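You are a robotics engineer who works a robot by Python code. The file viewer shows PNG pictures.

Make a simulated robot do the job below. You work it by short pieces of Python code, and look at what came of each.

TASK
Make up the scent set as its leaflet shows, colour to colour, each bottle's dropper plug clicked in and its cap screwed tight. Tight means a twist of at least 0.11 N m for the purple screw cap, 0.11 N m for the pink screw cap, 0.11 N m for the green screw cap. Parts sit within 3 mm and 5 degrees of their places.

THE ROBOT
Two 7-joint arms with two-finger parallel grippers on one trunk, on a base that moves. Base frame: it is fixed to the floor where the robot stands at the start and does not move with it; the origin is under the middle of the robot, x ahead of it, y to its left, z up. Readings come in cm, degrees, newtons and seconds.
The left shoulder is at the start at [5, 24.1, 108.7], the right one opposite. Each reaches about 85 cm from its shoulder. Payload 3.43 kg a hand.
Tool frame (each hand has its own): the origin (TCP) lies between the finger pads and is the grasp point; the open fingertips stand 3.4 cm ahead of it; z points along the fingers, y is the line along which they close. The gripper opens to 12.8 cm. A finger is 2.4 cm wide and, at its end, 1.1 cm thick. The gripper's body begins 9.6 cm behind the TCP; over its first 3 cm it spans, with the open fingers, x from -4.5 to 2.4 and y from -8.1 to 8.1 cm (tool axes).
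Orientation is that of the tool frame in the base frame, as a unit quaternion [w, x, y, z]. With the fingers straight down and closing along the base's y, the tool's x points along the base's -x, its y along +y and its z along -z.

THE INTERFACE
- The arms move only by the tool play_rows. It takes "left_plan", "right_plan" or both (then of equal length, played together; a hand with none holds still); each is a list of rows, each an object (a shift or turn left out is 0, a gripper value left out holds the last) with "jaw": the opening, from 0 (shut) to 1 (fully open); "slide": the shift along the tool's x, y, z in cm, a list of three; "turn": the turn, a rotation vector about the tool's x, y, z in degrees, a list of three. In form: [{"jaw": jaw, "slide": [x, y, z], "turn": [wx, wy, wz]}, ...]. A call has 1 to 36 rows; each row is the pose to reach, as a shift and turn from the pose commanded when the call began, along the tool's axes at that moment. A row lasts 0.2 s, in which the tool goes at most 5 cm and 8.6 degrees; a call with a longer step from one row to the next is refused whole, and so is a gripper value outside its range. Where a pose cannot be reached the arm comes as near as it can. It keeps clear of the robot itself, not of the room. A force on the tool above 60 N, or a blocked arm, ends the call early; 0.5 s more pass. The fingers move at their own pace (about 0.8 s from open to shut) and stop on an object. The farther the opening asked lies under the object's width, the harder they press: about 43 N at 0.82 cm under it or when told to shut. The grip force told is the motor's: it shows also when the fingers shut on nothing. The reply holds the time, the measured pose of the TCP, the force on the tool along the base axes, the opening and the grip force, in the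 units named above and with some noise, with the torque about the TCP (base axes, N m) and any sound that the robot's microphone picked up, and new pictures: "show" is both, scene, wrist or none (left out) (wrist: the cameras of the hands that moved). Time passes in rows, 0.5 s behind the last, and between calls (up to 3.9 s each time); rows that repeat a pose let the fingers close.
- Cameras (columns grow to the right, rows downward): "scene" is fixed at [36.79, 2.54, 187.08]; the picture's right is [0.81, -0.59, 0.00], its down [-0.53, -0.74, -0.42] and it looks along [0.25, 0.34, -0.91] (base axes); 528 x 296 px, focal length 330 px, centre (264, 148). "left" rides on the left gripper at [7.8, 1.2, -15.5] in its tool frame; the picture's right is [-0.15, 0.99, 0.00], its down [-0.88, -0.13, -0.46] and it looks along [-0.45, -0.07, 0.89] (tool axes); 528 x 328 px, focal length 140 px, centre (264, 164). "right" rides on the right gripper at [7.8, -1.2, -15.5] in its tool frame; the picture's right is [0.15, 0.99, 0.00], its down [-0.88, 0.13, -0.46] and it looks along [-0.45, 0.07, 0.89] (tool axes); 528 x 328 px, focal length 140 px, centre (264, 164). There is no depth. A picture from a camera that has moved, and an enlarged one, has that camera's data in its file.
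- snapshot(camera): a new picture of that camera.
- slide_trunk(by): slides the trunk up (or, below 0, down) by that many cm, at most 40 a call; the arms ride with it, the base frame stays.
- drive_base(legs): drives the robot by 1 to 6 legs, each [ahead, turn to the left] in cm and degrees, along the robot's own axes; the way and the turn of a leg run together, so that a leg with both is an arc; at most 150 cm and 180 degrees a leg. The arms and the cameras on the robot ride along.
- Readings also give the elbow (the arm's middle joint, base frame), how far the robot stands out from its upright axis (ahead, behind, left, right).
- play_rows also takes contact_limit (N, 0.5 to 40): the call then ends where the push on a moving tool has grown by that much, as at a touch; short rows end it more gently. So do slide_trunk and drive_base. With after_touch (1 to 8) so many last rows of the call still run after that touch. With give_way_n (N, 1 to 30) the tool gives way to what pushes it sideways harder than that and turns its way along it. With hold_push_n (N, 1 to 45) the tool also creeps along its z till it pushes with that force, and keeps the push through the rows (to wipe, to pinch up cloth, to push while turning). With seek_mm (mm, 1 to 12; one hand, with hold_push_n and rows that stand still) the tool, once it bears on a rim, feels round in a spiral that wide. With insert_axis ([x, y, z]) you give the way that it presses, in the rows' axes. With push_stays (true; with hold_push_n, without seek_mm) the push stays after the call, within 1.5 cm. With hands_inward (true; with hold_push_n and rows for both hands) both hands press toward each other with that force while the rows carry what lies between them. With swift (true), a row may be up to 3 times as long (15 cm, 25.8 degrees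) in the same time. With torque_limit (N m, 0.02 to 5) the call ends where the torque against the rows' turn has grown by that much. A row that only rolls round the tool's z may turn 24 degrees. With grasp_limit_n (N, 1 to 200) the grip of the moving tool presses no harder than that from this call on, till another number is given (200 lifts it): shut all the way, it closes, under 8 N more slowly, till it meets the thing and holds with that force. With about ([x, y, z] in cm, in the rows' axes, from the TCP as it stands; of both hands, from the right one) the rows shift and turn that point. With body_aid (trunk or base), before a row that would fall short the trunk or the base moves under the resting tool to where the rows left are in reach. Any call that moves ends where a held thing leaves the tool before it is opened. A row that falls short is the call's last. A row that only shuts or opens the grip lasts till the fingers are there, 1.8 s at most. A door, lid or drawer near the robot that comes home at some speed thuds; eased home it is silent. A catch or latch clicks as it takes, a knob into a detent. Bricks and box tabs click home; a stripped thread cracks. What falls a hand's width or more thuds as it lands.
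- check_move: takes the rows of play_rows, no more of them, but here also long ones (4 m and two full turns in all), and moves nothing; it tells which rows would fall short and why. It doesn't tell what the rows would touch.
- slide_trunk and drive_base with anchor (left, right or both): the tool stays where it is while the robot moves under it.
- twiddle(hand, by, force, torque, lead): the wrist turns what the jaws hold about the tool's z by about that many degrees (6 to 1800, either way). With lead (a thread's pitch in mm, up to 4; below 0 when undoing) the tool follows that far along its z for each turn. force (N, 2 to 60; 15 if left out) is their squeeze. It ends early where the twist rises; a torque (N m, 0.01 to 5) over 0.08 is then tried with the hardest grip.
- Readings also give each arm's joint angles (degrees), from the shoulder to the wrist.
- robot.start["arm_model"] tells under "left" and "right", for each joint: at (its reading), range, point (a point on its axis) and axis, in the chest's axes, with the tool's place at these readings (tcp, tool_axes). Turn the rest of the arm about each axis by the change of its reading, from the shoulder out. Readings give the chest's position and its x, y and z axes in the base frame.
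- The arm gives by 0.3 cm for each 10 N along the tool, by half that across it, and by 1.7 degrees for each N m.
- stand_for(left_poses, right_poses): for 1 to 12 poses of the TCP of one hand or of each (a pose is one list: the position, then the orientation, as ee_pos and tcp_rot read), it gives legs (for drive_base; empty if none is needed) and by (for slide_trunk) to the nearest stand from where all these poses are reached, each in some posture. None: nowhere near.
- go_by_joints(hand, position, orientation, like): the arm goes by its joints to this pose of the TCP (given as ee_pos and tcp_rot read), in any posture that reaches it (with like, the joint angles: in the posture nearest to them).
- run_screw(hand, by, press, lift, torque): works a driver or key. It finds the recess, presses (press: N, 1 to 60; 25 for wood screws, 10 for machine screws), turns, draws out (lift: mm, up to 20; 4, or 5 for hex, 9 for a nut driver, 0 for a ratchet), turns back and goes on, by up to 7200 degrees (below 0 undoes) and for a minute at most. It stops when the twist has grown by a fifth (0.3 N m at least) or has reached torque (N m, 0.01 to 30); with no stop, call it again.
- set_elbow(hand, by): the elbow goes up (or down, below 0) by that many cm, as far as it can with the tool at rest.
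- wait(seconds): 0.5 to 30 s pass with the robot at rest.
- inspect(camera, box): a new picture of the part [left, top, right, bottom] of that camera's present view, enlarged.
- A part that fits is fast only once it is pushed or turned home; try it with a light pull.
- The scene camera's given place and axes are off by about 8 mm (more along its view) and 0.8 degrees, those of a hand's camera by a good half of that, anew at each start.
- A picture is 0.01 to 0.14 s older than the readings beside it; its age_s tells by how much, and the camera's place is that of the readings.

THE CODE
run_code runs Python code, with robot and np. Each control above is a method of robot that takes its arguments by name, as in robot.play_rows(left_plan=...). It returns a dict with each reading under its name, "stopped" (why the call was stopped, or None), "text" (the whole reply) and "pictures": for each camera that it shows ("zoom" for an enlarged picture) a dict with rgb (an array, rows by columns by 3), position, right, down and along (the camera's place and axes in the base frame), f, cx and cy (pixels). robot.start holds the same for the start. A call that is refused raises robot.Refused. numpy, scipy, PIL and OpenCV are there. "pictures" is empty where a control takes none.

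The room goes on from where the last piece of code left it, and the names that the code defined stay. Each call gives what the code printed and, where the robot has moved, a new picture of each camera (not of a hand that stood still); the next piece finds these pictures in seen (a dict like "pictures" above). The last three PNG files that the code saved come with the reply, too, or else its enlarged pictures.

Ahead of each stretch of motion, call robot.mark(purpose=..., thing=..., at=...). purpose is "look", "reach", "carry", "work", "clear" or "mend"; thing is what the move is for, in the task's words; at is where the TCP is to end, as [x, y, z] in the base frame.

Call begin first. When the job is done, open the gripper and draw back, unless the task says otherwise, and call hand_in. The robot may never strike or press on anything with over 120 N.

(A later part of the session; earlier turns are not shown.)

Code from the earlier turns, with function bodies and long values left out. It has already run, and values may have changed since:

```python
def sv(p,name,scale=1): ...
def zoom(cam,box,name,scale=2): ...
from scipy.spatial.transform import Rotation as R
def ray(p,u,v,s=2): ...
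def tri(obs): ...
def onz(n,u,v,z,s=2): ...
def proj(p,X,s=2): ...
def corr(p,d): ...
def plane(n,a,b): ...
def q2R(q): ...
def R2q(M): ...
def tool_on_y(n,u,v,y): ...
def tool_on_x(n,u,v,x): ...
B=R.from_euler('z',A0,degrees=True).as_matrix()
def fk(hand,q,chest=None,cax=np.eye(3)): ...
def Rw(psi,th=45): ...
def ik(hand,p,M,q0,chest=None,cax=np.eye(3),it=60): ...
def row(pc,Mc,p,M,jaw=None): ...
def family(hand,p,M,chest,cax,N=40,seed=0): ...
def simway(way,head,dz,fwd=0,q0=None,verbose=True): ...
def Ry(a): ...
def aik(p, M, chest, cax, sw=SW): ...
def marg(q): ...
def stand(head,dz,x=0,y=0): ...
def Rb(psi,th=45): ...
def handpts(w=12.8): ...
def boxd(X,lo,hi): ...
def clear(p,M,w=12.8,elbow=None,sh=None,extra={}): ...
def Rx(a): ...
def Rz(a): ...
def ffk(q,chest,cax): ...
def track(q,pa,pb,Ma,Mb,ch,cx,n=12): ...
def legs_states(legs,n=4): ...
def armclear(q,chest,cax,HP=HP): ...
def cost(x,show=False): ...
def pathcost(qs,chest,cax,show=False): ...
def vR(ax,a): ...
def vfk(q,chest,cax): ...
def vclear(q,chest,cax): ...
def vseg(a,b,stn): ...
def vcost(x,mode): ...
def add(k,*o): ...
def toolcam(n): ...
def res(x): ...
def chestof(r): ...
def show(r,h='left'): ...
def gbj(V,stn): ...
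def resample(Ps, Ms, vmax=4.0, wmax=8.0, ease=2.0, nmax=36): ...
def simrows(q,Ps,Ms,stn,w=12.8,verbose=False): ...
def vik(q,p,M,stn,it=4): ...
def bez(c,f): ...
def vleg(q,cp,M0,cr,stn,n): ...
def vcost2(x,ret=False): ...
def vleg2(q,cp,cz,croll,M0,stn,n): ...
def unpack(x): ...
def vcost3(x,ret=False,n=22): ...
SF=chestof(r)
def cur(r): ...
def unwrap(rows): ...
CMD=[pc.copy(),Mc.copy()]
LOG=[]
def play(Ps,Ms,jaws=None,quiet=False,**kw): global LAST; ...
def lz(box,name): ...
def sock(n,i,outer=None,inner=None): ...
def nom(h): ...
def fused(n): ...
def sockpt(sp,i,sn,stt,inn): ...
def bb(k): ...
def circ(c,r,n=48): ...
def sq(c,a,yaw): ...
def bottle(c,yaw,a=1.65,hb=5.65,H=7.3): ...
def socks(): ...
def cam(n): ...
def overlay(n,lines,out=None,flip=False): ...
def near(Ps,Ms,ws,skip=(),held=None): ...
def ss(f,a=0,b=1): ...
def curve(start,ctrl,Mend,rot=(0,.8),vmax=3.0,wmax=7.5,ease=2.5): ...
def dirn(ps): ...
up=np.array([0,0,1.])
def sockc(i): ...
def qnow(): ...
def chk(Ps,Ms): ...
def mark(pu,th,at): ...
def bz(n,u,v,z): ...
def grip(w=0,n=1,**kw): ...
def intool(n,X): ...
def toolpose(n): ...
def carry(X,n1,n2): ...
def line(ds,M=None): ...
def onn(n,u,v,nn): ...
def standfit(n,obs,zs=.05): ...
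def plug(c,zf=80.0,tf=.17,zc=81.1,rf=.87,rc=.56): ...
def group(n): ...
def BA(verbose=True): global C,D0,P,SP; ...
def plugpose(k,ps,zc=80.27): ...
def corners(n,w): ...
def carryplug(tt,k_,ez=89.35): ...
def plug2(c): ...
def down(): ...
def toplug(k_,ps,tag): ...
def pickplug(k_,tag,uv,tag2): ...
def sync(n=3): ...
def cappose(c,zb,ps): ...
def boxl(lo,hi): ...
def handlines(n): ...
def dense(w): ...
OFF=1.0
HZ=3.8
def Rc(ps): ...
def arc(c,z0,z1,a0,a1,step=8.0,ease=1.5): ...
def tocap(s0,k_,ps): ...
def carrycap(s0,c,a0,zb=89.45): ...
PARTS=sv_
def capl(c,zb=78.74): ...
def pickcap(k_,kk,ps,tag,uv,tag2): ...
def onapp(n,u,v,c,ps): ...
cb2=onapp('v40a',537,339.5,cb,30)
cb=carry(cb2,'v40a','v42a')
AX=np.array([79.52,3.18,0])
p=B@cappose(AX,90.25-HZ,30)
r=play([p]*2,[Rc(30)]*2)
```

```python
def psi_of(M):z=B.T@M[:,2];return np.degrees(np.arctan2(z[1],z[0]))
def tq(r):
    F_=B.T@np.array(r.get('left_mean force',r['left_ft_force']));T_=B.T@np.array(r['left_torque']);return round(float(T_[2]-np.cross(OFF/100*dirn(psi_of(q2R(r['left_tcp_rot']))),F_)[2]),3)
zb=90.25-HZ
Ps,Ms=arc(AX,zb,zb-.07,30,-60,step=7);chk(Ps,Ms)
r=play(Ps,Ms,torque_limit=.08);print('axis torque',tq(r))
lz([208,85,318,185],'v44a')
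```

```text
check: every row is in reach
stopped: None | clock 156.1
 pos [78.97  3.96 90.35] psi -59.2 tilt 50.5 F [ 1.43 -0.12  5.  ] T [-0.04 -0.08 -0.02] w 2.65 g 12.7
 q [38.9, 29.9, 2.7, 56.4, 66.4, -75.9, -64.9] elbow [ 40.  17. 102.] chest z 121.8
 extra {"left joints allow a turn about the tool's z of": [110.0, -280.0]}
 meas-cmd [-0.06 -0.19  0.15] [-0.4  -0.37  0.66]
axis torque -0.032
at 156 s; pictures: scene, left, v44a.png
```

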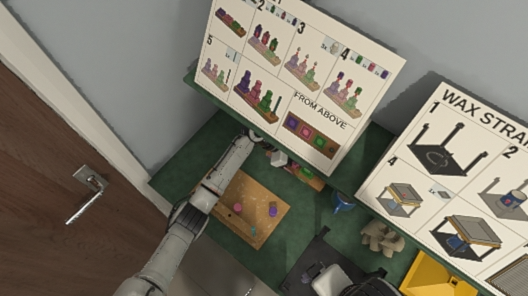

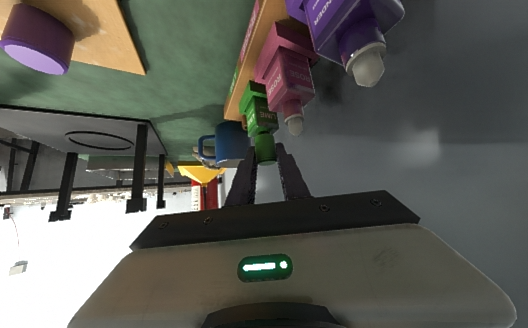

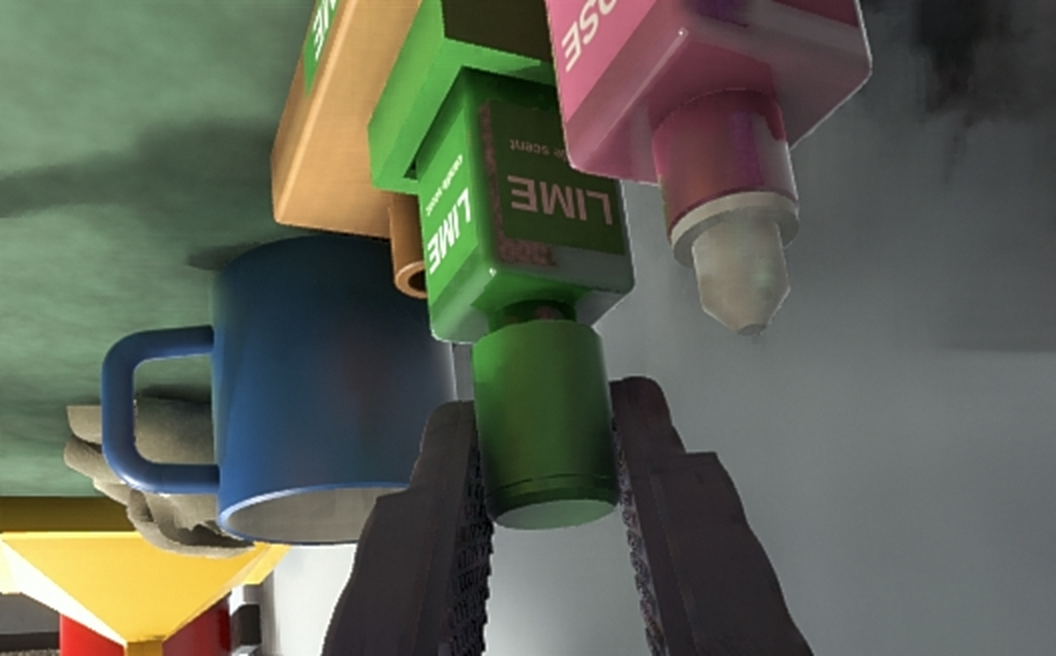

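```python
def regrip(zb,a0,g=None):
    a=psi_of(CMD[1]);Ps,Ms=arc(AX,zb,zb,a,a0,step=8.4,ease=1.3)
    kw={} if g is None else dict(grasp_limit_n=g)
    r=play([CMD[0]]+Ps+[Ps[-1]],[CMD[1]]+Ms+[Ms[-1]],[3.6]*(len(Ps)+1)+[0],quiet=True,**kw)
    print('regrip',r['stopped'],'w',r['left_grip_width'],'g',r['left_grasp_force'],'F',B.T@np.array(r['left_ft_force']),'T',tq(r),'pos',B.T@cur(r)[0],r.get('heard'));return r
def stroke(zb,a1,dz=.15,lim=.08,step=7):
    a=psi_of(CMD[1]);Ps,Ms=arc(AX,zb,zb-dz*(a-a1)/90,a,a1,step=step)
    r=play(Ps,Ms,torque_limit=lim);print('axis torque',tq(r));return r
zb=90.38-HZ
r=regrip(zb,30);lz([208,85,318,185],'v45a')
r=stroke(zb,-60);lz([208,85,318,185],'v46a')
```

```text
regrip None w 2.65 g 11.3 F [-0.22  1.01 -0.1 ] T -0.02 pos [78.66  2.66 90.22] None
stopped: None | clock 164.3
 pos [78.9   3.98 90.22] psi -60.0 tilt 50.2 F [-0.06 -0.19  2.2 ] T [-0.08 -0.05  0.01] w 2.65 g 11.3
 q [39.6, 31.1, 0.4, 55.3, 68.3, -75.4, -65.1] elbow [ 40.  17. 103.] chest z 121.65
 extra {"left joints allow a turn about the tool's z of": [110.0, -280.0]}
 meas-cmd [-0.07 -0.02 -0.08] [-0.18 -0.01  0.14]
axis torque 0.011
at 164 s; pictures: scene, v45a.png, v46a.png
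```

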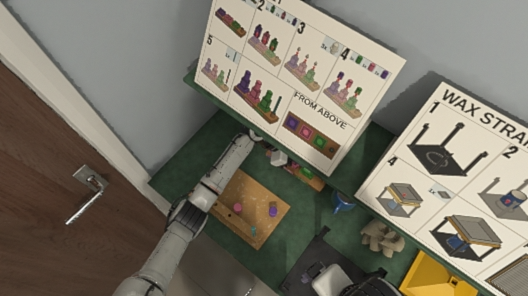

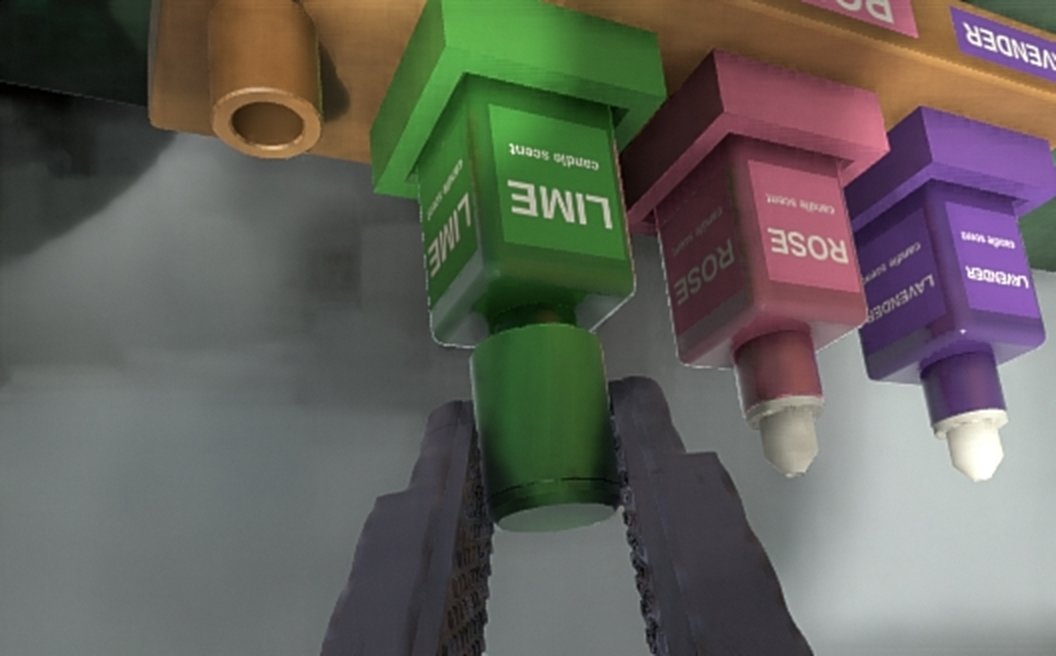

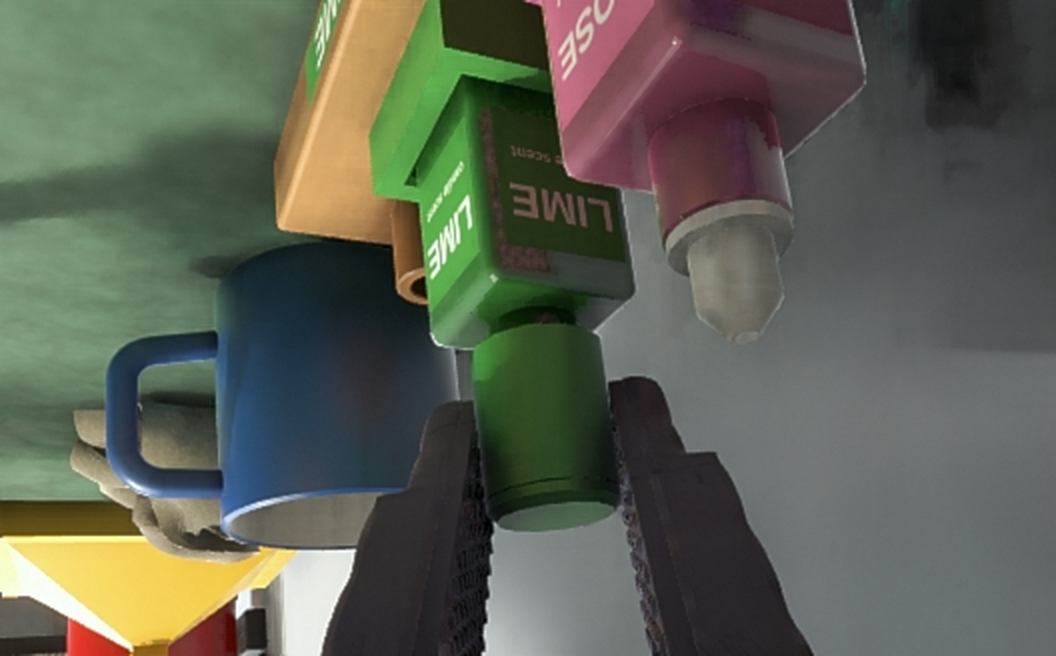

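```python
for i in range(3):
    zb-=.06
    r=regrip(zb,30)
    if r['stopped'] or not 2.5<r['left_grip_width']<2.8:break
    r=stroke(zb,-60);lz([208,85,318,185],'v47_%d'%i)
    if r['stopped'] or tq(r)>.06 or 'heard' in r:break
```

```text
regrip None w 2.65 g 11.0 F [-0.07  0.12 -0.3 ] T -0.001 pos [78.58  2.68 90.19] None
stopped: None | clock 172.2
 pos [79.07  4.07 90.21] psi -59.4 tilt 50.4 F [ 0.54 -0.27  2.8 ] T [-0.06  0.02  0.03] w 2.65 g 11.3
 q [39.0, 31.5, -0.2, 55.9, 69.2, -74.6, -64.6] elbow [ 40.  18. 102.] chest z 121.69
 extra {"left joints allow a turn about the tool's z of": [110.0, -280.0]}
 meas-cmd [-0.02  0.02 -0.04] [-0.38 -0.18  0.6 ]
axis torque 0.027
regrip None w 2.65 g 11.0 F [ 0.66  1.47 -0.7 ] T -0.049 pos [78.61  2.73 90.16] None
stopped: None | clock 179.6
 pos [78.99  4.04 90.11] psi -59.4 tilt 50.2 F [-0.76 -0.08  4.4 ] T [-0.05 -0.    0.05] w 2.65 g 11.5
 q [39.0, 32.1, -1.4, 56.0, 70.2, -74.0, -64.4] elbow [ 40.  18. 102.] chest z 121.63
 extra {"left joints allow a turn about the tool's z of": [110.0, -280.0]}
 meas-cmd [-0.06 -0.01 -0.05] [-0.22 -0.23  0.54]
axis torque 0.057
regrip None w 2.65 g 11.8 F [-0.33  0.62  1.  ] T -0.047 pos [78.54  2.72 90.06] None
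stopped: None | clock 187.3
 pos [78.9   4.08 90.17] psi -59.3 tilt 50.5 F [-0.18 -0.26  3.5 ] T [-0.06  0.07  0.03] w 2.67 g 11.1
 q [38.9, 32.5, -2.1, 56.0, 71.1, -73.5, -64.4] elbow [ 40.  18. 102.] chest z 121.6
 extra {"left joints allow a turn about the tool's z of": [110.0, -280.0]}
 meas-cmd [-0.11  0.02  0.01] [-0.38 -0.38  0.54]
axis torque 0.033
at 187 s; pictures: scene, v47_0.png, v47_1.png, v47_2.png
```

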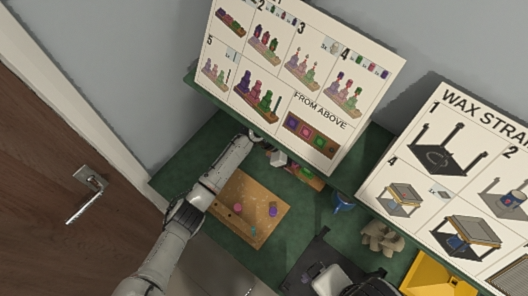

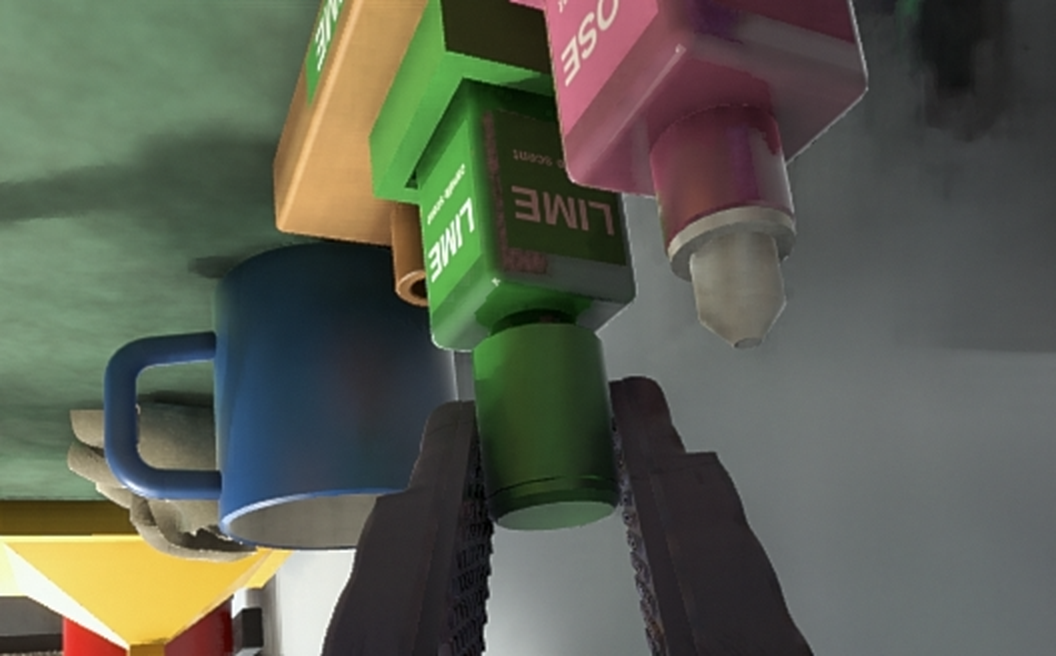

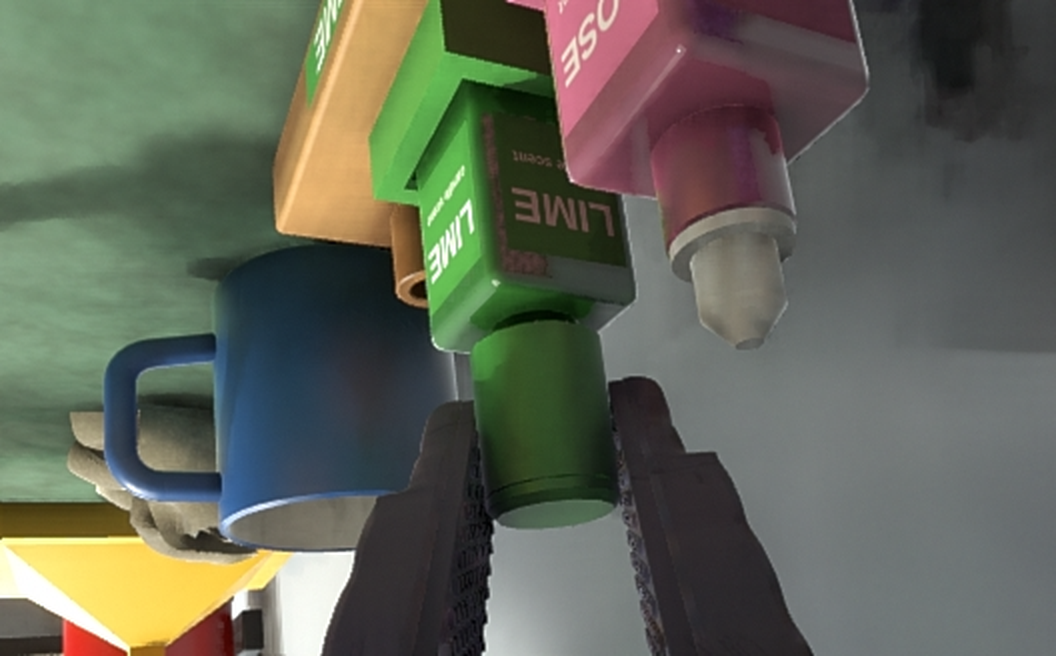

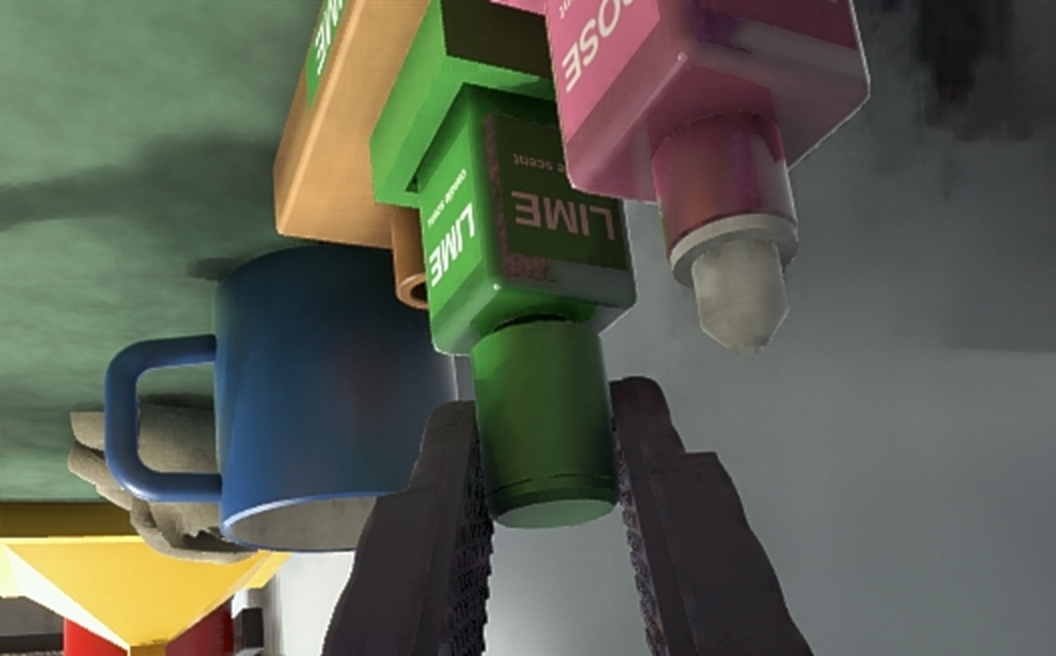

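```python
for i in range(3):
    zb-=.07
    r=regrip(zb,30)
    if r['stopped'] or not 2.5<r['left_grip_width']<2.8:break
    r=stroke(zb,-60);lz([208,85,318,185],'v48_%d'%i)
    if r['stopped'] or tq(r)>.07 or 'heard' in r:break
```

```text
regrip None w 2.67 g 11.8 F [-0.26  0.18  0.4 ] T 0.007 pos [78.62  2.61 90.03] None
stopped: None | clock 195.1
 pos [78.87  4.09 90.07] psi -59.5 tilt 50.4 F [ 0.41 -1.38  2.3 ] T [-0.09  0.08  0.04] w 2.67 g 11.5
 q [39.0, 33.3, -3.8, 55.8, 72.6, -72.6, -64.3] elbow [ 40.  19. 103.] chest z 121.6
 extra {"left joints allow a turn about the tool's z of": [110.0, -280.0]}
 meas-cmd [-0.11  0.03 -0.02] [-0.34 -0.32  0.45]
axis torque 0.043
regrip None w 2.67 g 11.5 F [-0.84 -0.37 -0.3 ] T -0.001 pos [78.61  2.62 89.89] None
stopped: None | clock 202.6
 pos [78.9   4.05 89.86] psi -60.0 tilt 50.2 F [0.56 0.46 2.7 ] T [-0.09 -0.01  0.  ] w 2.66 g 11.5
 q [39.7, 34.2, -6.0, 54.9, 74.4, -72.1, -64.4] elbow [ 40.  19. 103.] chest z 121.6
 extra {"left joints allow a turn about the tool's z of": [110.0, -280.0]}
 meas-cmd [-0.09 -0.   -0.09] [-0.27 -0.02  0.12]
axis torque -0.007
regrip None w 2.66 g 10.9 F [-0.09 -0.29 -0.9 ] T 0.012 pos [78.52  2.64 89.85] None
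stopped: stopped in row 14 (left hand): the torque grew by the amount asked; the commanded pose is now the measured one | clock 210.4
 pos [79.    4.09 89.87] psi -59.1 tilt 50.6 F [0.4  0.29 0.9 ] T [-0.03 -0.06  0.03] w 2.66 g 11.4
 q [38.9, 35.1, -7.2, 56.0, 75.8, -70.6, -63.4] elbow [ 39.  19. 103.] chest z 121.72
 extra {"left joints allow a turn about the tool's z of": [110.0, -240.0], 'stopped in row 14 (left hand)': 'the torque grew by the amount asked; the commanded pose is now the measured one'}
 meas-cmd [0. 0. 0.] [0. 0. 0.]
axis torque 0.025
at 210 s; pictures: scene, v48_0.png, v48_1.png, v48_2.png
```

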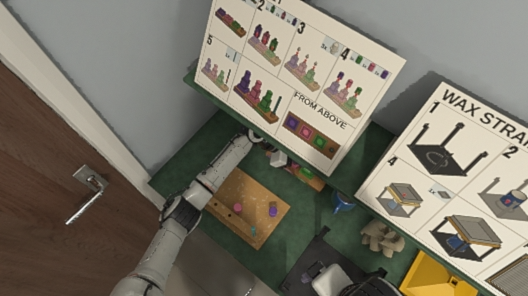

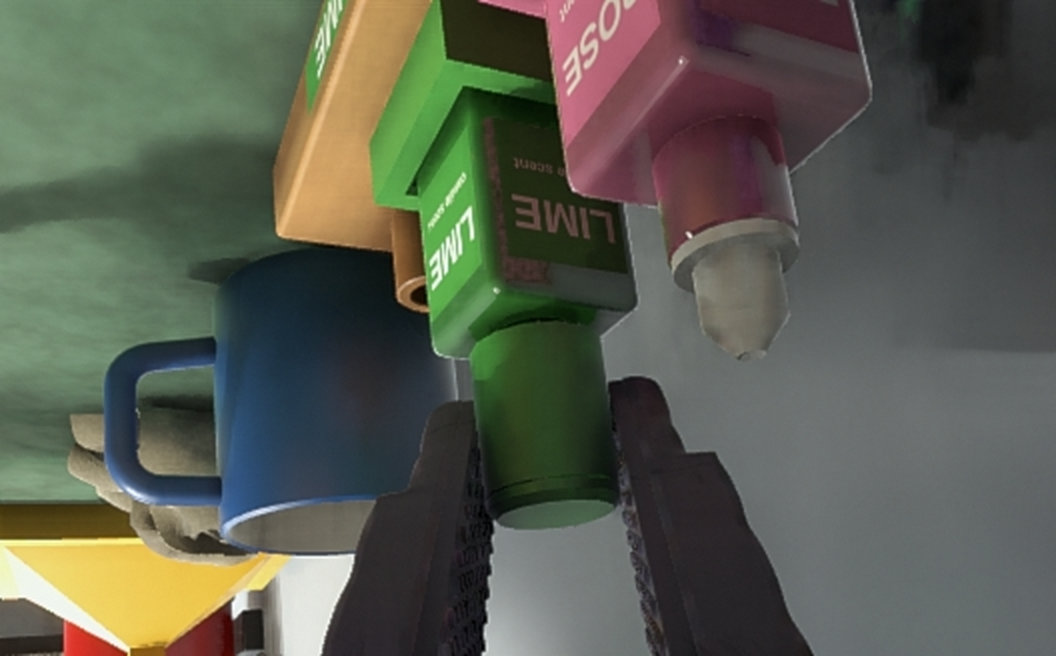

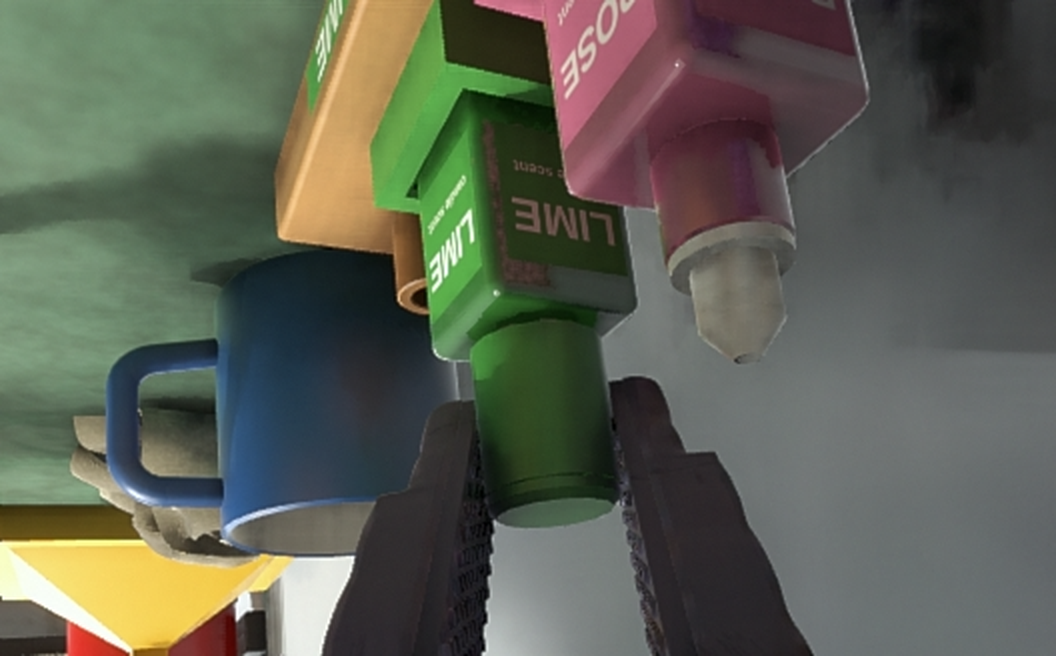

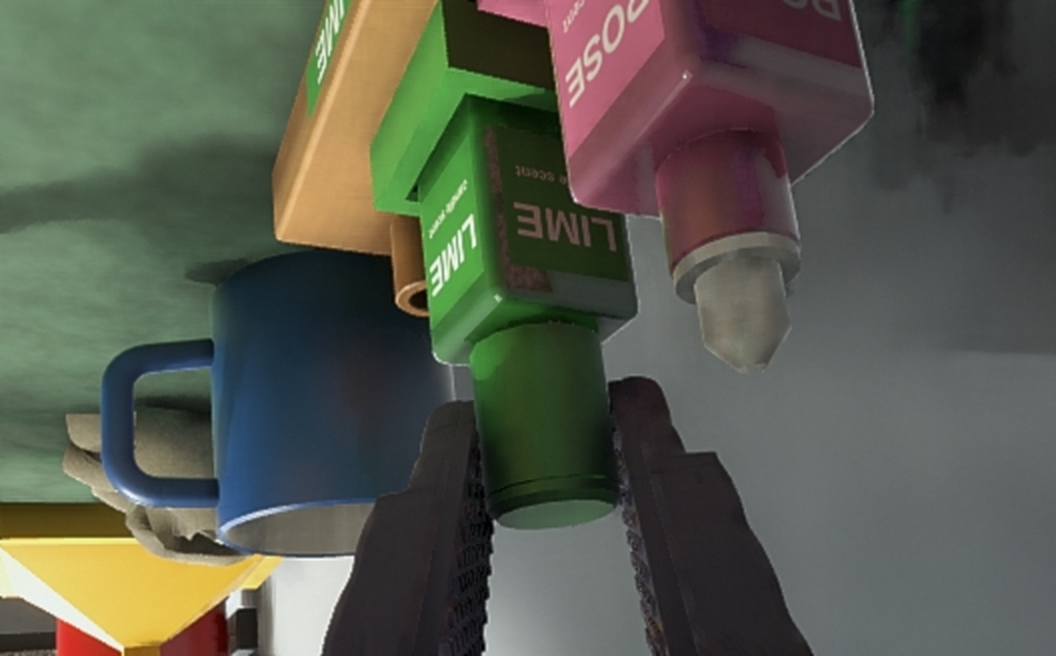

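```python
AX=np.array([79.46,3.18,0]);zb=89.85-HZ
r=regrip(zb,15,g=18)
r=stroke(zb,-58,dz=.12,lim=.17,step=3);lz([208,85,318,185],'v49a')
```

```text
regrip None w 2.72 g 16.8 F [-0.23 -0.77 -0.2 ] T 0.017 pos [78.46  2.87 89.82] None
stopped: stopped in row 3 (left hand): the torque grew by the amount asked; the commanded pose is now the measured one | clock 215.3
 pos [78.42  2.87 89.75] psi 14.6 tilt 49.9 F [-0.42  0.34 -0.3 ] T [0.02 0.02 0.01] w 2.72 g 16.2
 q [26.4, 12.3, -8.1, 87.8, -13.6, -71.3, 36.4] elbow [34.  9. 95.] chest z 121.73
 extra {"left joints allow a turn about the tool's z of": [290.0, -120.0], 'stopped in row 3 (left hand)': 'the torque grew by the amount asked; the commanded pose is now the measured one'}
 meas-cmd [0. 0. 0.] [0. 0. 0.]
axis torque 0.006
at 215 s; pictures: scene, left, v49a.png
```

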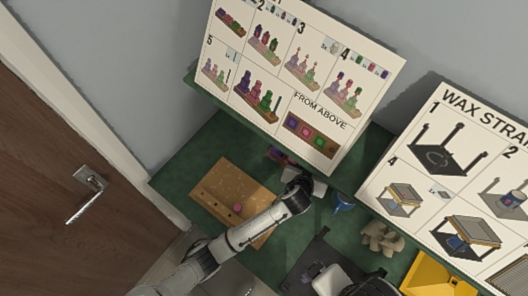

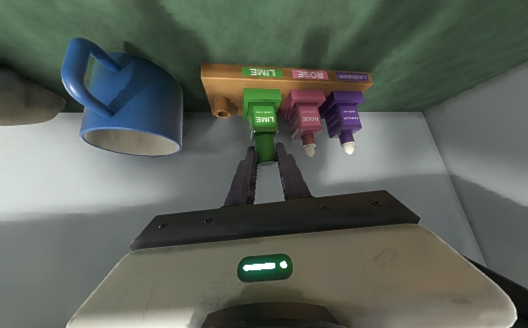

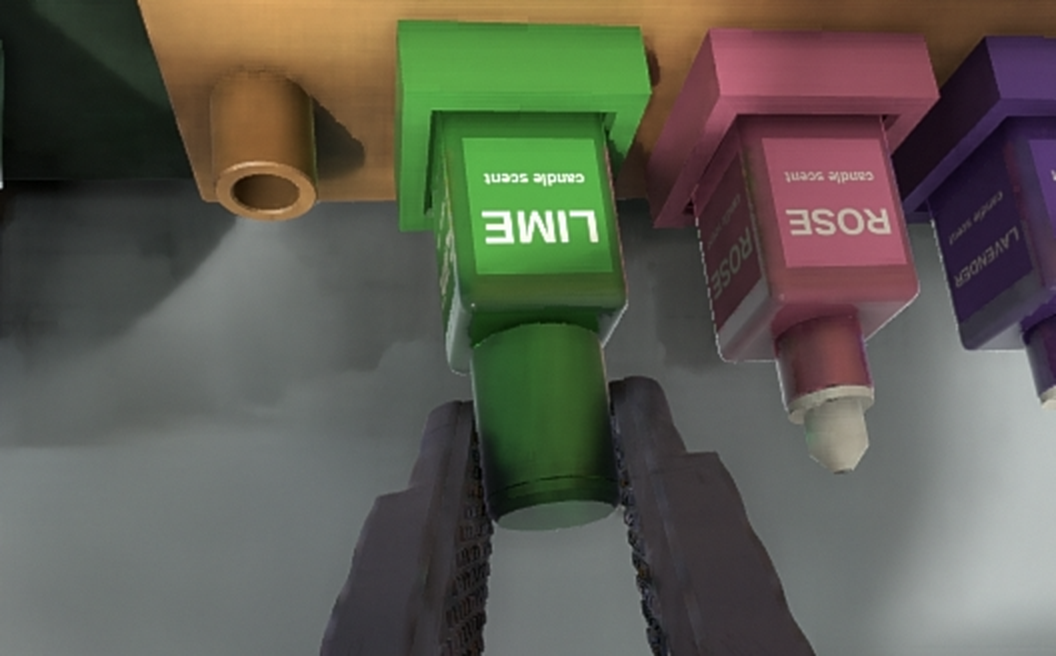

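```python
def twist(angs):
    p0,M0=CMD;ax=p0+B@dirn(psi_of(M0))*OFF;Rs=[Rz(np.radians(a)) for a in angs]
    r=play([ax+Q@(p0-ax) for Q in Rs],[Q@M0 for Q in Rs]);print('axis torque',tq(r));return r
r=twist([-.7,-1.4,-1.4,-1.4])
```

```text
stopped: None | clock 216.1
 pos [78.4   2.88 89.75] psi 13.3 tilt 50.0 F [-0.13  0.25  1.  ] T [ 0.    0.   -0.01] w 2.71 g 16.5
 q [26.0, 13.0, -8.0, 88.3, -12.1, -70.7, 35.1] elbow [34.  9. 95.] chest z 121.73
 extra {'left_mean force': [0.21, -0.6, -0.22], 'right_mean force': [0.39, -0.17, -0.24], "left joints allow a turn about the tool's z of": [290.0, -120.0]}
 meas-cmd [-0.01  0.   -0.  ] [ 0.12 -0.03 -0.  ]
axis torque -0.004
at 216 s; pictures: scene
```

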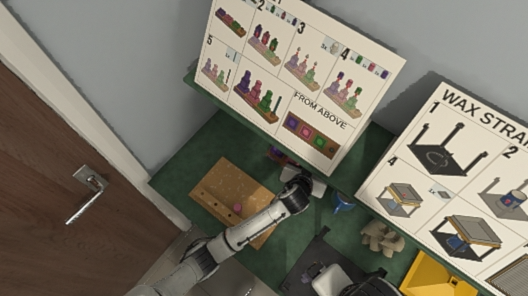

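```python
for i in range(4):
    r=twist([-.8,-1.6,-1.6])
    if tq(r)>.13 or 'heard' in r:break
lz([208,85,318,185],'v50a')
```

```text
stopped: None | clock 216.8
 pos [78.48  2.95 89.83] psi 11.9 tilt 50.1 F [ 0.72 -1.06 -0.3 ] T [ 0.01 -0.04  0.28] w 2.72 g 16.9
 q [25.5, 13.5, -7.8, 88.8, -10.9, -70.1, 34.1] elbow [34. 10. 95.] chest z 121.73
 extra {"left joints allow a turn about the tool's z of": [290.0, -120.0]}
 meas-cmd [ 0.01  0.03 -0.  ] [-0.   -0.11  0.42]
axis torque 0.292
at 217 s; pictures: scene, v50a.png
```

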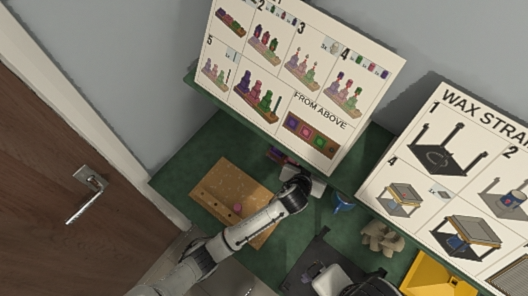

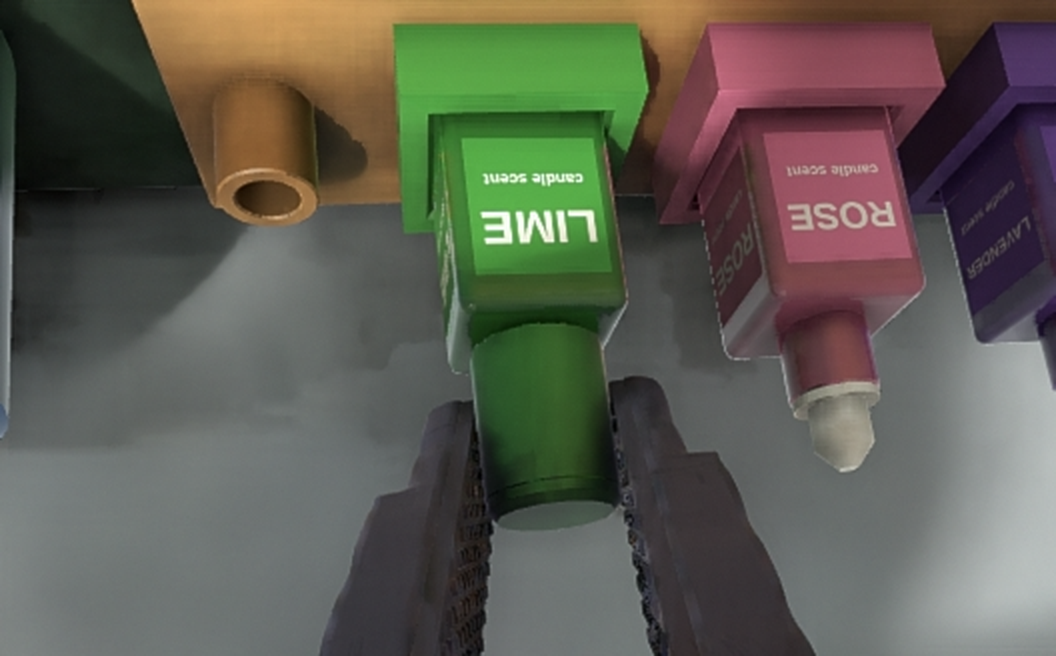

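```python
add('ptip',('v49a',843,467),('v44a',753,330),('v47_0',746,342));add('tube',('v49a',267,191))
def tocap(s0,top,M):
    b0=B.T@s0[0];bk=-dirn(psi_of(s0[1]));p1=b0+1.3*bk+3.1*up;fs=np.linspace(0,1,130);rv=R.from_matrix(M@s0[1].T).as_rotvec()
    cps=[p1,p1+.6*bk+1.2*up,p1+[-6,0,1.0]+1.5*bk,top+[5,0,3],top+1.5*up,top]
    return resample([B@(b0+(p1-b0)*f) for f in np.linspace(0,1,15)[:-1]]+[B@bez(cps,f) for f in fs],[s0[1]]*14+[R.from_rotvec(rv*ss(f,.1,.9)).as_matrix()@s0[1] for f in fs],3.0,8,3.2)
PARTS['gc']=['cyl',np.array([79.48,3.18,89.6]),1.37]
mark('clear','green screw cap',B.T@CMD[0]+[-2,0,3.5])
r=grip(3.6,quiet=True);sync(1);lz([208,85,318,185],'v51a')
k_='pc';ps=-15;g=cappose(PARTS[k_][1],78.8,ps);Ps,Ms=tocap(CMD,g+3.3*up,Rc(ps));simrows(qnow(),Ps,Ms,SF,4);near(Ps+[B@g],Ms+[Rc(ps)],[3.6]*4+[3.9]*(len(Ps)-3));chk(Ps+[B@g],Ms+[Rc(ps)])
print([(B.T@p).round(1) for p in Ps[:6]])
```

```text
sim: rows 14 worst (3.1, 'wallB') joint margin 14 err 0.0 end q [-42.  31.  24. 130.  35. -43.   5.] elbow [  7.  27. 101.]
near: [('gc', 0.42), ('pc', 0.55), ('board', 0.64), ('strip', 0.77), ('gb', 0.87), ('p3', 1.14), ('pb', 2.17)]
check: every row is in reach
[array([78.2,  2.9, 90.4]), array([77.7,  2.8, 91.9]), array([76.1,  2.8, 93.4]), array([73.4,  3.6, 93.3]), array([70.9,  4.7, 92.8]), array([68.4,  6. , 92.3])]
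at 218 s; pictures: scene, left, v51a.png
```

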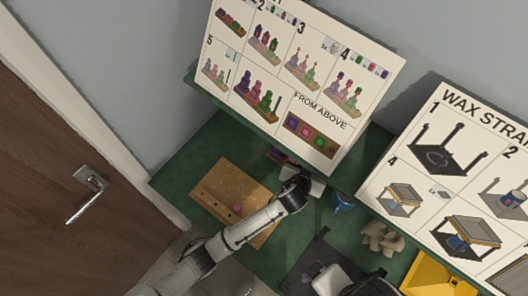

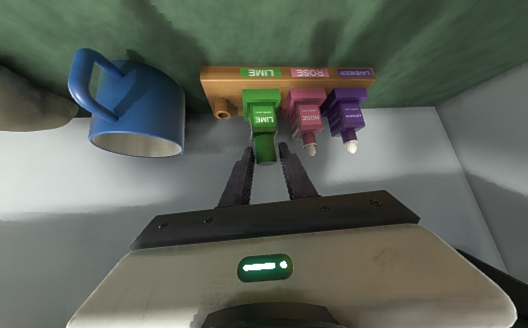

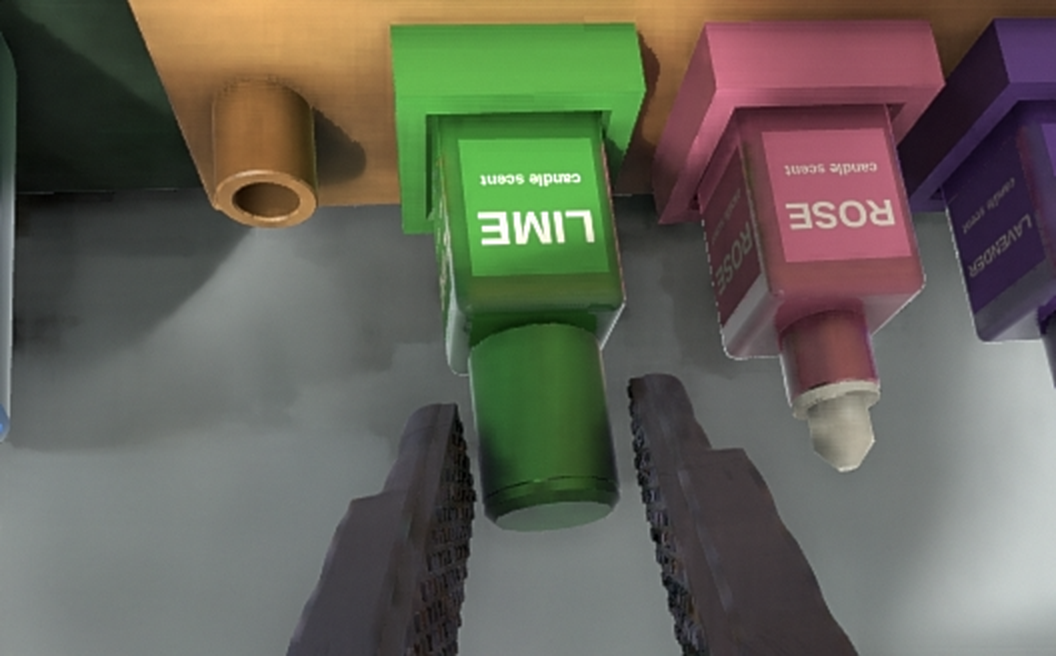

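```python
import inspect
mark('reach','pink screw cap',g); r=play(Ps,Ms,[3.6]*4+[3.9]*(len(Ps)-4)); sync(1); lz([213,95,313,175],'v52a'); overlay('v52a',capl(PARTS['pc'][1])+corners('v52a',r['left_grip_width']),flip=True)
print(B.T@np.array(r['left_elbow']) if 'left_elbow' in r else [k for k in r.keys()])
```

```text
stopped: None | clock 220.8
 pos [53.04 14.12 86.13] psi -15.2 tilt 50.1 F [-1.21  0.16 -0.6 ] T [-0.01 -0.03 -0.02] w 3.91 g 0.0
 q [-42.5, 31.2, 24.3, 129.6, 35.2, -42.8, 4.5] elbow [  6.  27. 101.] chest z 121.67
 extra {"left joints allow a turn about the tool's z of": [240.0, -100.0]}
 meas-cmd [-0.06 -0.    0.15] [ 0.11 -0.1  -0.19]
[  6.37  26.91 101.3 ]
at 221 s; pictures: scene, left, v52a.png, v52a_o.png
```

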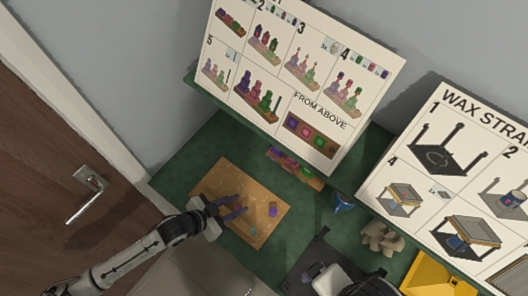

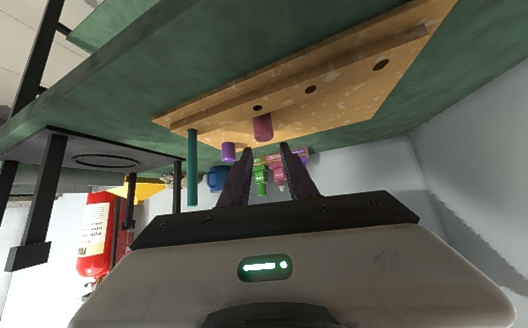

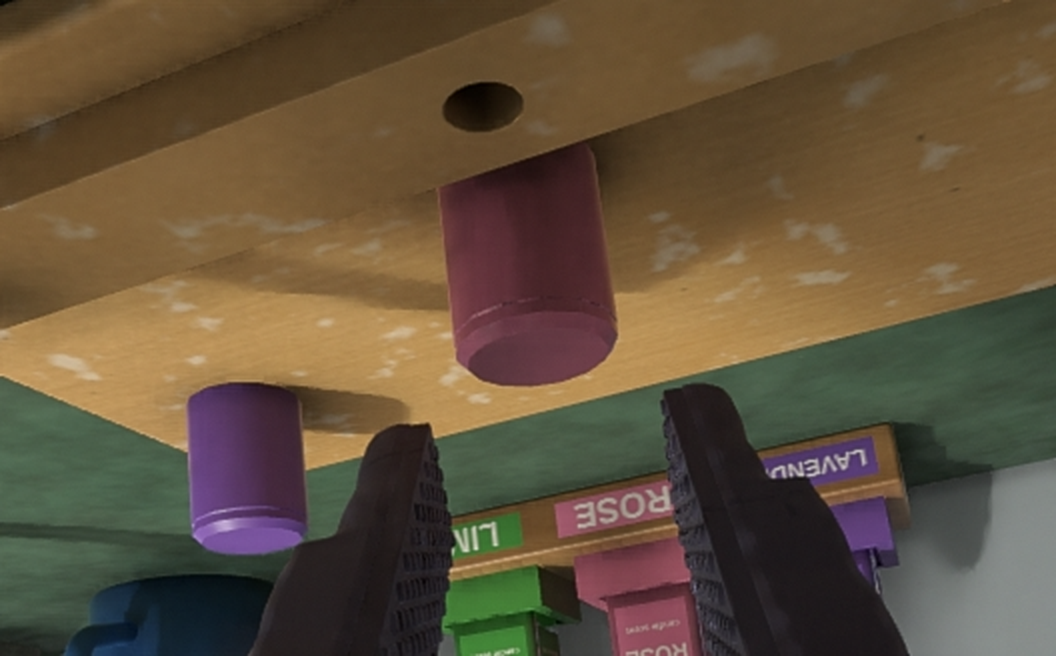

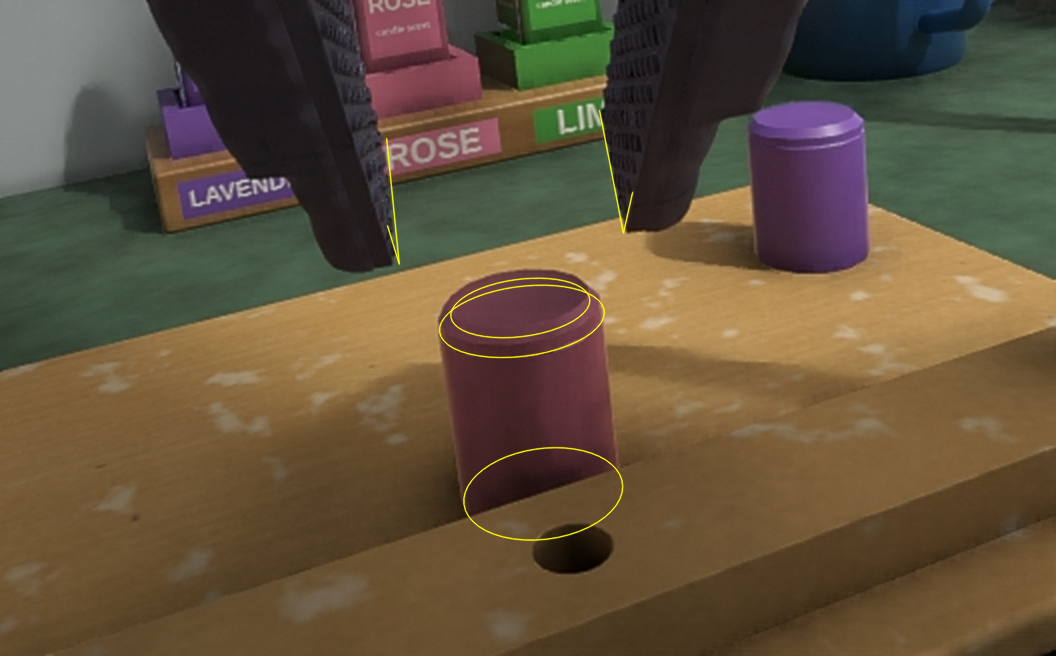

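```python
ok=pickcap('pc','pcap',-15,'v52a',(536,355),'v53a');print(ok)
AX=np.array([*bb('ptip')[:2],0]);Ps,Ms,e=carrycap(CMD,bb('ptip'),42,89.55);print(len(Ps),e)
print(chk(Ps,Ms))
```

```text
[54.11 13.88 82.32] [ 0.04 -0.   -3.42]
stopped: None | clock 222.5
 pos [53.22 14.07 82.59] psi -15.4 tilt 49.8 F [-0.45  0.24 -0.5 ] T [ 0.   -0.02 -0.01] w 3.91 g 0.0
 q [-41.2, 30.1, 20.4, 124.2, 34.1, -38.2, 2.4] elbow [  7.  26. 100.] chest z 121.67
 extra {"left joints allow a turn about the tool's z of": [280.0, -90.0]}
 meas-cmd [ 0.07 -0.04 -0.05] [-0.15  0.27 -0.16]
stopped: None | clock 224.1
 pos [53.17 14.22 82.62] psi -15.2 tilt 49.8 F [ 0.41 -0.02  0.9 ] T [0.   0.01 0.  ] w 2.7 g 12.4
 q [-41.2, 30.1, 20.5, 124.1, 34.2, -38.1, 2.4] elbow [  7.  26. 100.] chest z 121.67
 extra {'left_mean force': [-0.08, 0.09, -0.02], 'right_mean force': [-0.06, -0.03, -0.31], "left joints allow a turn about the tool's z of": [280.0, -90.0]}
 meas-cmd [ 0.06  0.08 -0.03] [-0.22  0.26  0.  ]
True
13 [78.75  8.94 93.35]
check: every row is in reach
None
at 224 s; pictures: scene, left, v53a.png
```

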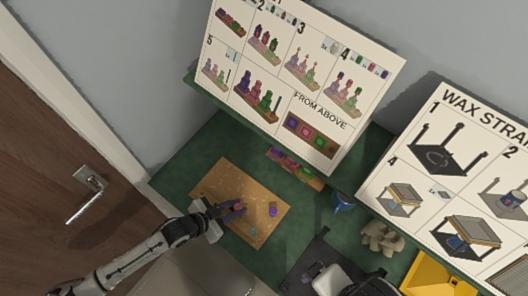

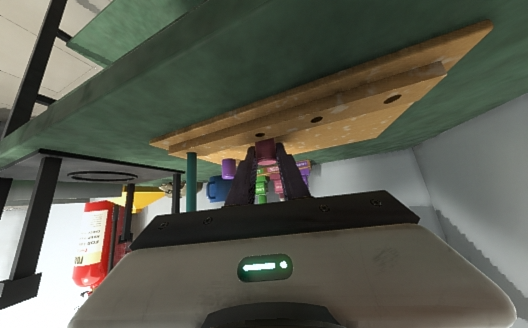

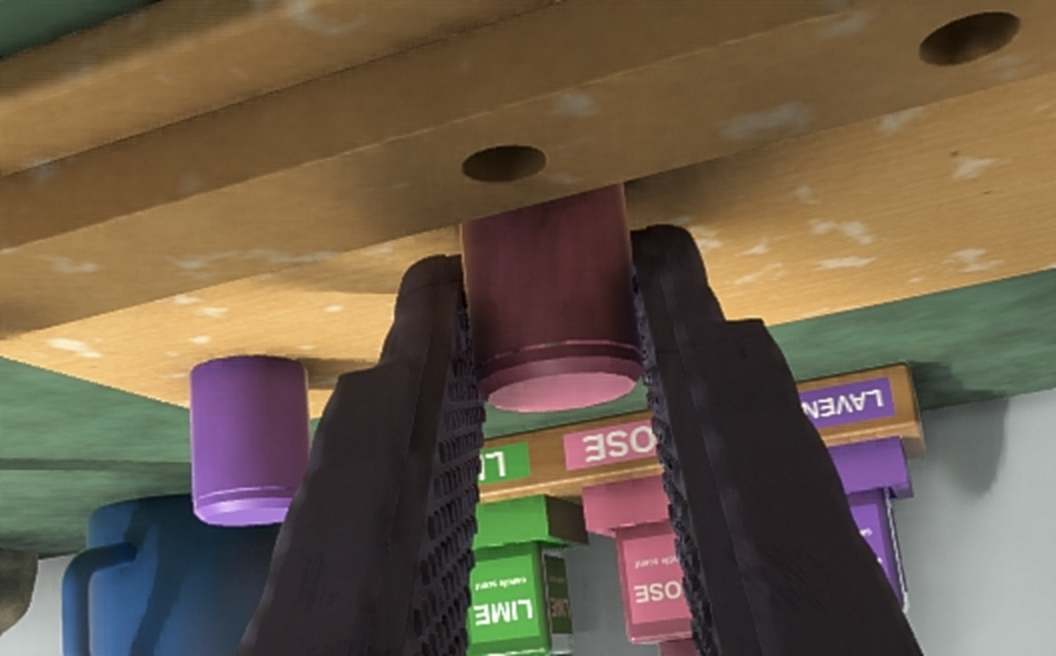

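```python
print({k:(v[0],np.round(v[1],2),v[2]) for k,v in PARTS.items()})
near(Ps,Ms,2.7,skip=('pc',))
q_=simrows(qnow(),Ps,Ms,SF,2.7)
a=42
for i in range(7):
    for a1,w_ in((-58,2.7),(50,3.6)):
        P2,M2=arc(AX,86.3,86.3,a,a1);q_=simrows(q_,P2,M2,SF,w_);a=a1
        if i==0:near(P2,M2,w_,skip=('pc',))
```

```text
{'gb': ('bottle', array([79.41,  3.16, 87.45]), 0), 'pb': ('bottle', array([79.41,  9.54, 87.5 ]), 0), 'vb': ('bottle', array([79.47, 15.98, 87.5 ]), 0), 'gc': ('cyl', array([79.48,  3.18, 89.6 ]), 1.37), 'pc': ('cyl', array([54.13, 13.88, 82.25]), 1.4), 'vc': ('cyl', array([60.24,  4.14, 82.25]), 1.4), 'stick': ('cyl', array([50.83,  4.61, 90.04]), 0.55), 'p1': ('cyl', array([79.37, 15.93, 89.03]), 0.6), 'p2': ('cyl', array([79.34,  9.62, 89.05]), 0.6), 'p3': ('cyl', array([79.56,  3.12, 89.  ]), 0.6), 'cup': ('cyl', array([ 78.5, -11.8,  87.5]), 4.6), 'tube': ('cyl', array([79.53, -2.1 , 82.24]), 0.95)}
near: [('p2', 1.26), ('board', 1.44), ('shelf', 1.5), ('strip', 1.51), ('wallB', 2.45), ('pb', 2.74), ('gc', 3.35)]
sim: rows 13 worst (1.3, 'shelf') joint margin 14 err 0.0 end q [ 37.   8.  -5.  78. -32. -85.  53.] elbow [38.  5. 98.]
sim: rows 14 worst (1.8, 'wallB') joint margin 32 err 0.0 end q [ 41.  40.  -7.  50.  81. -73. -69.] elbow [ 40.  22. 105.]
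near: [('pb', 0.3), ('p2', 0.64), ('gc', 0.79), ('p1', 1.66), ('p3', 1.82), ('vb', 2.29), ('gb', 2.36)]
sim: rows 15 worst (2.1, 'wallB') joint margin 29 err 0.0 end q [ 40.   8. -11.  67. -33. -86.  66.] elbow [40.  5. 99.]
near: [('gc', 0.53), ('pb', 0.75), ('p2', 1.08), ('p1', 1.38), ('p3', 1.54), ('vb', 1.91), ('gb', 1.99)]
sim: rows 15 worst (1.8, 'wallB') joint margin 30 err 0.0 end q [ 41.  43. -12.  50.  85. -71. -69.] elbow [ 40.  22. 105.]
sim: rows 15 worst (2.1, 'wallB') joint margin 27 err 0.0 end q [ 41.  12. -16.  67. -28. -88.  70.] elbow [ 40.   7. 100.]
sim: rows 15 worst (1.8, 'wallB') joint margin 28 err 0.0 end q [ 42.  45. -18.  50.  91. -68. -69.] elbow [ 39.  23. 106.]
sim: rows 15 worst (2.1, 'wallB') joint margin 25 err 0.0 end q [ 42.  16. -23.  67. -22. -90.  73.] elbow [ 41.   9. 100.]
sim: rows 15 worst (1.8, 'wallB') joint margin 27 err 0.0 end q [ 43.  47. -24.  50.  96. -66. -69.] elbow [ 39.  24. 107.]
sim: rows 15 worst (2.1, 'wallB') joint margin 24 err 0.0 end q [ 44.  19. -30.  67. -16. -91.  77.] elbow [ 42.  10. 101.]
sim: rows 15 worst (1.8, 'wallB') joint margin 25 err 0.0 end q [ 45.  49. -31.  50. 102. -63. -70.] elbow [ 39.  25. 108.]
sim: rows 15 worst (2.1, 'wallB') joint margin 23 err 0.0 end q [ 46.  22. -36.  67. -10. -92.  81.] elbow [ 42.  11. 103.]
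sim: rows 15 worst (1.8, 'wallB') joint margin 25 err 0.0 end q [ 47.  51. -37.  50. 107. -61. -70.] elbow [ 40.  25. 109.]
sim: rows 15 worst (2.1, 'wallB') joint margin 22 err 0.0 end q [ 49.  25. -43.  67.  -4. -93.  85.] elbow [ 43.  13. 104.]
sim: rows 15 worst (1.8, 'wallB') joint margin 24 err 0.0 end q [ 49.  53. -44.  50. 112. -59. -71.] elbow [ 40.  26. 110.]
sim: rows 15 worst (2.1, 'wallB') joint margin 22 err 0.0 end q [ 51.  28. -50.  67.   2. -93.  88.] elbow [ 44.  14. 105.]
at 224 s; pictures: none, as the robot has not moved
```

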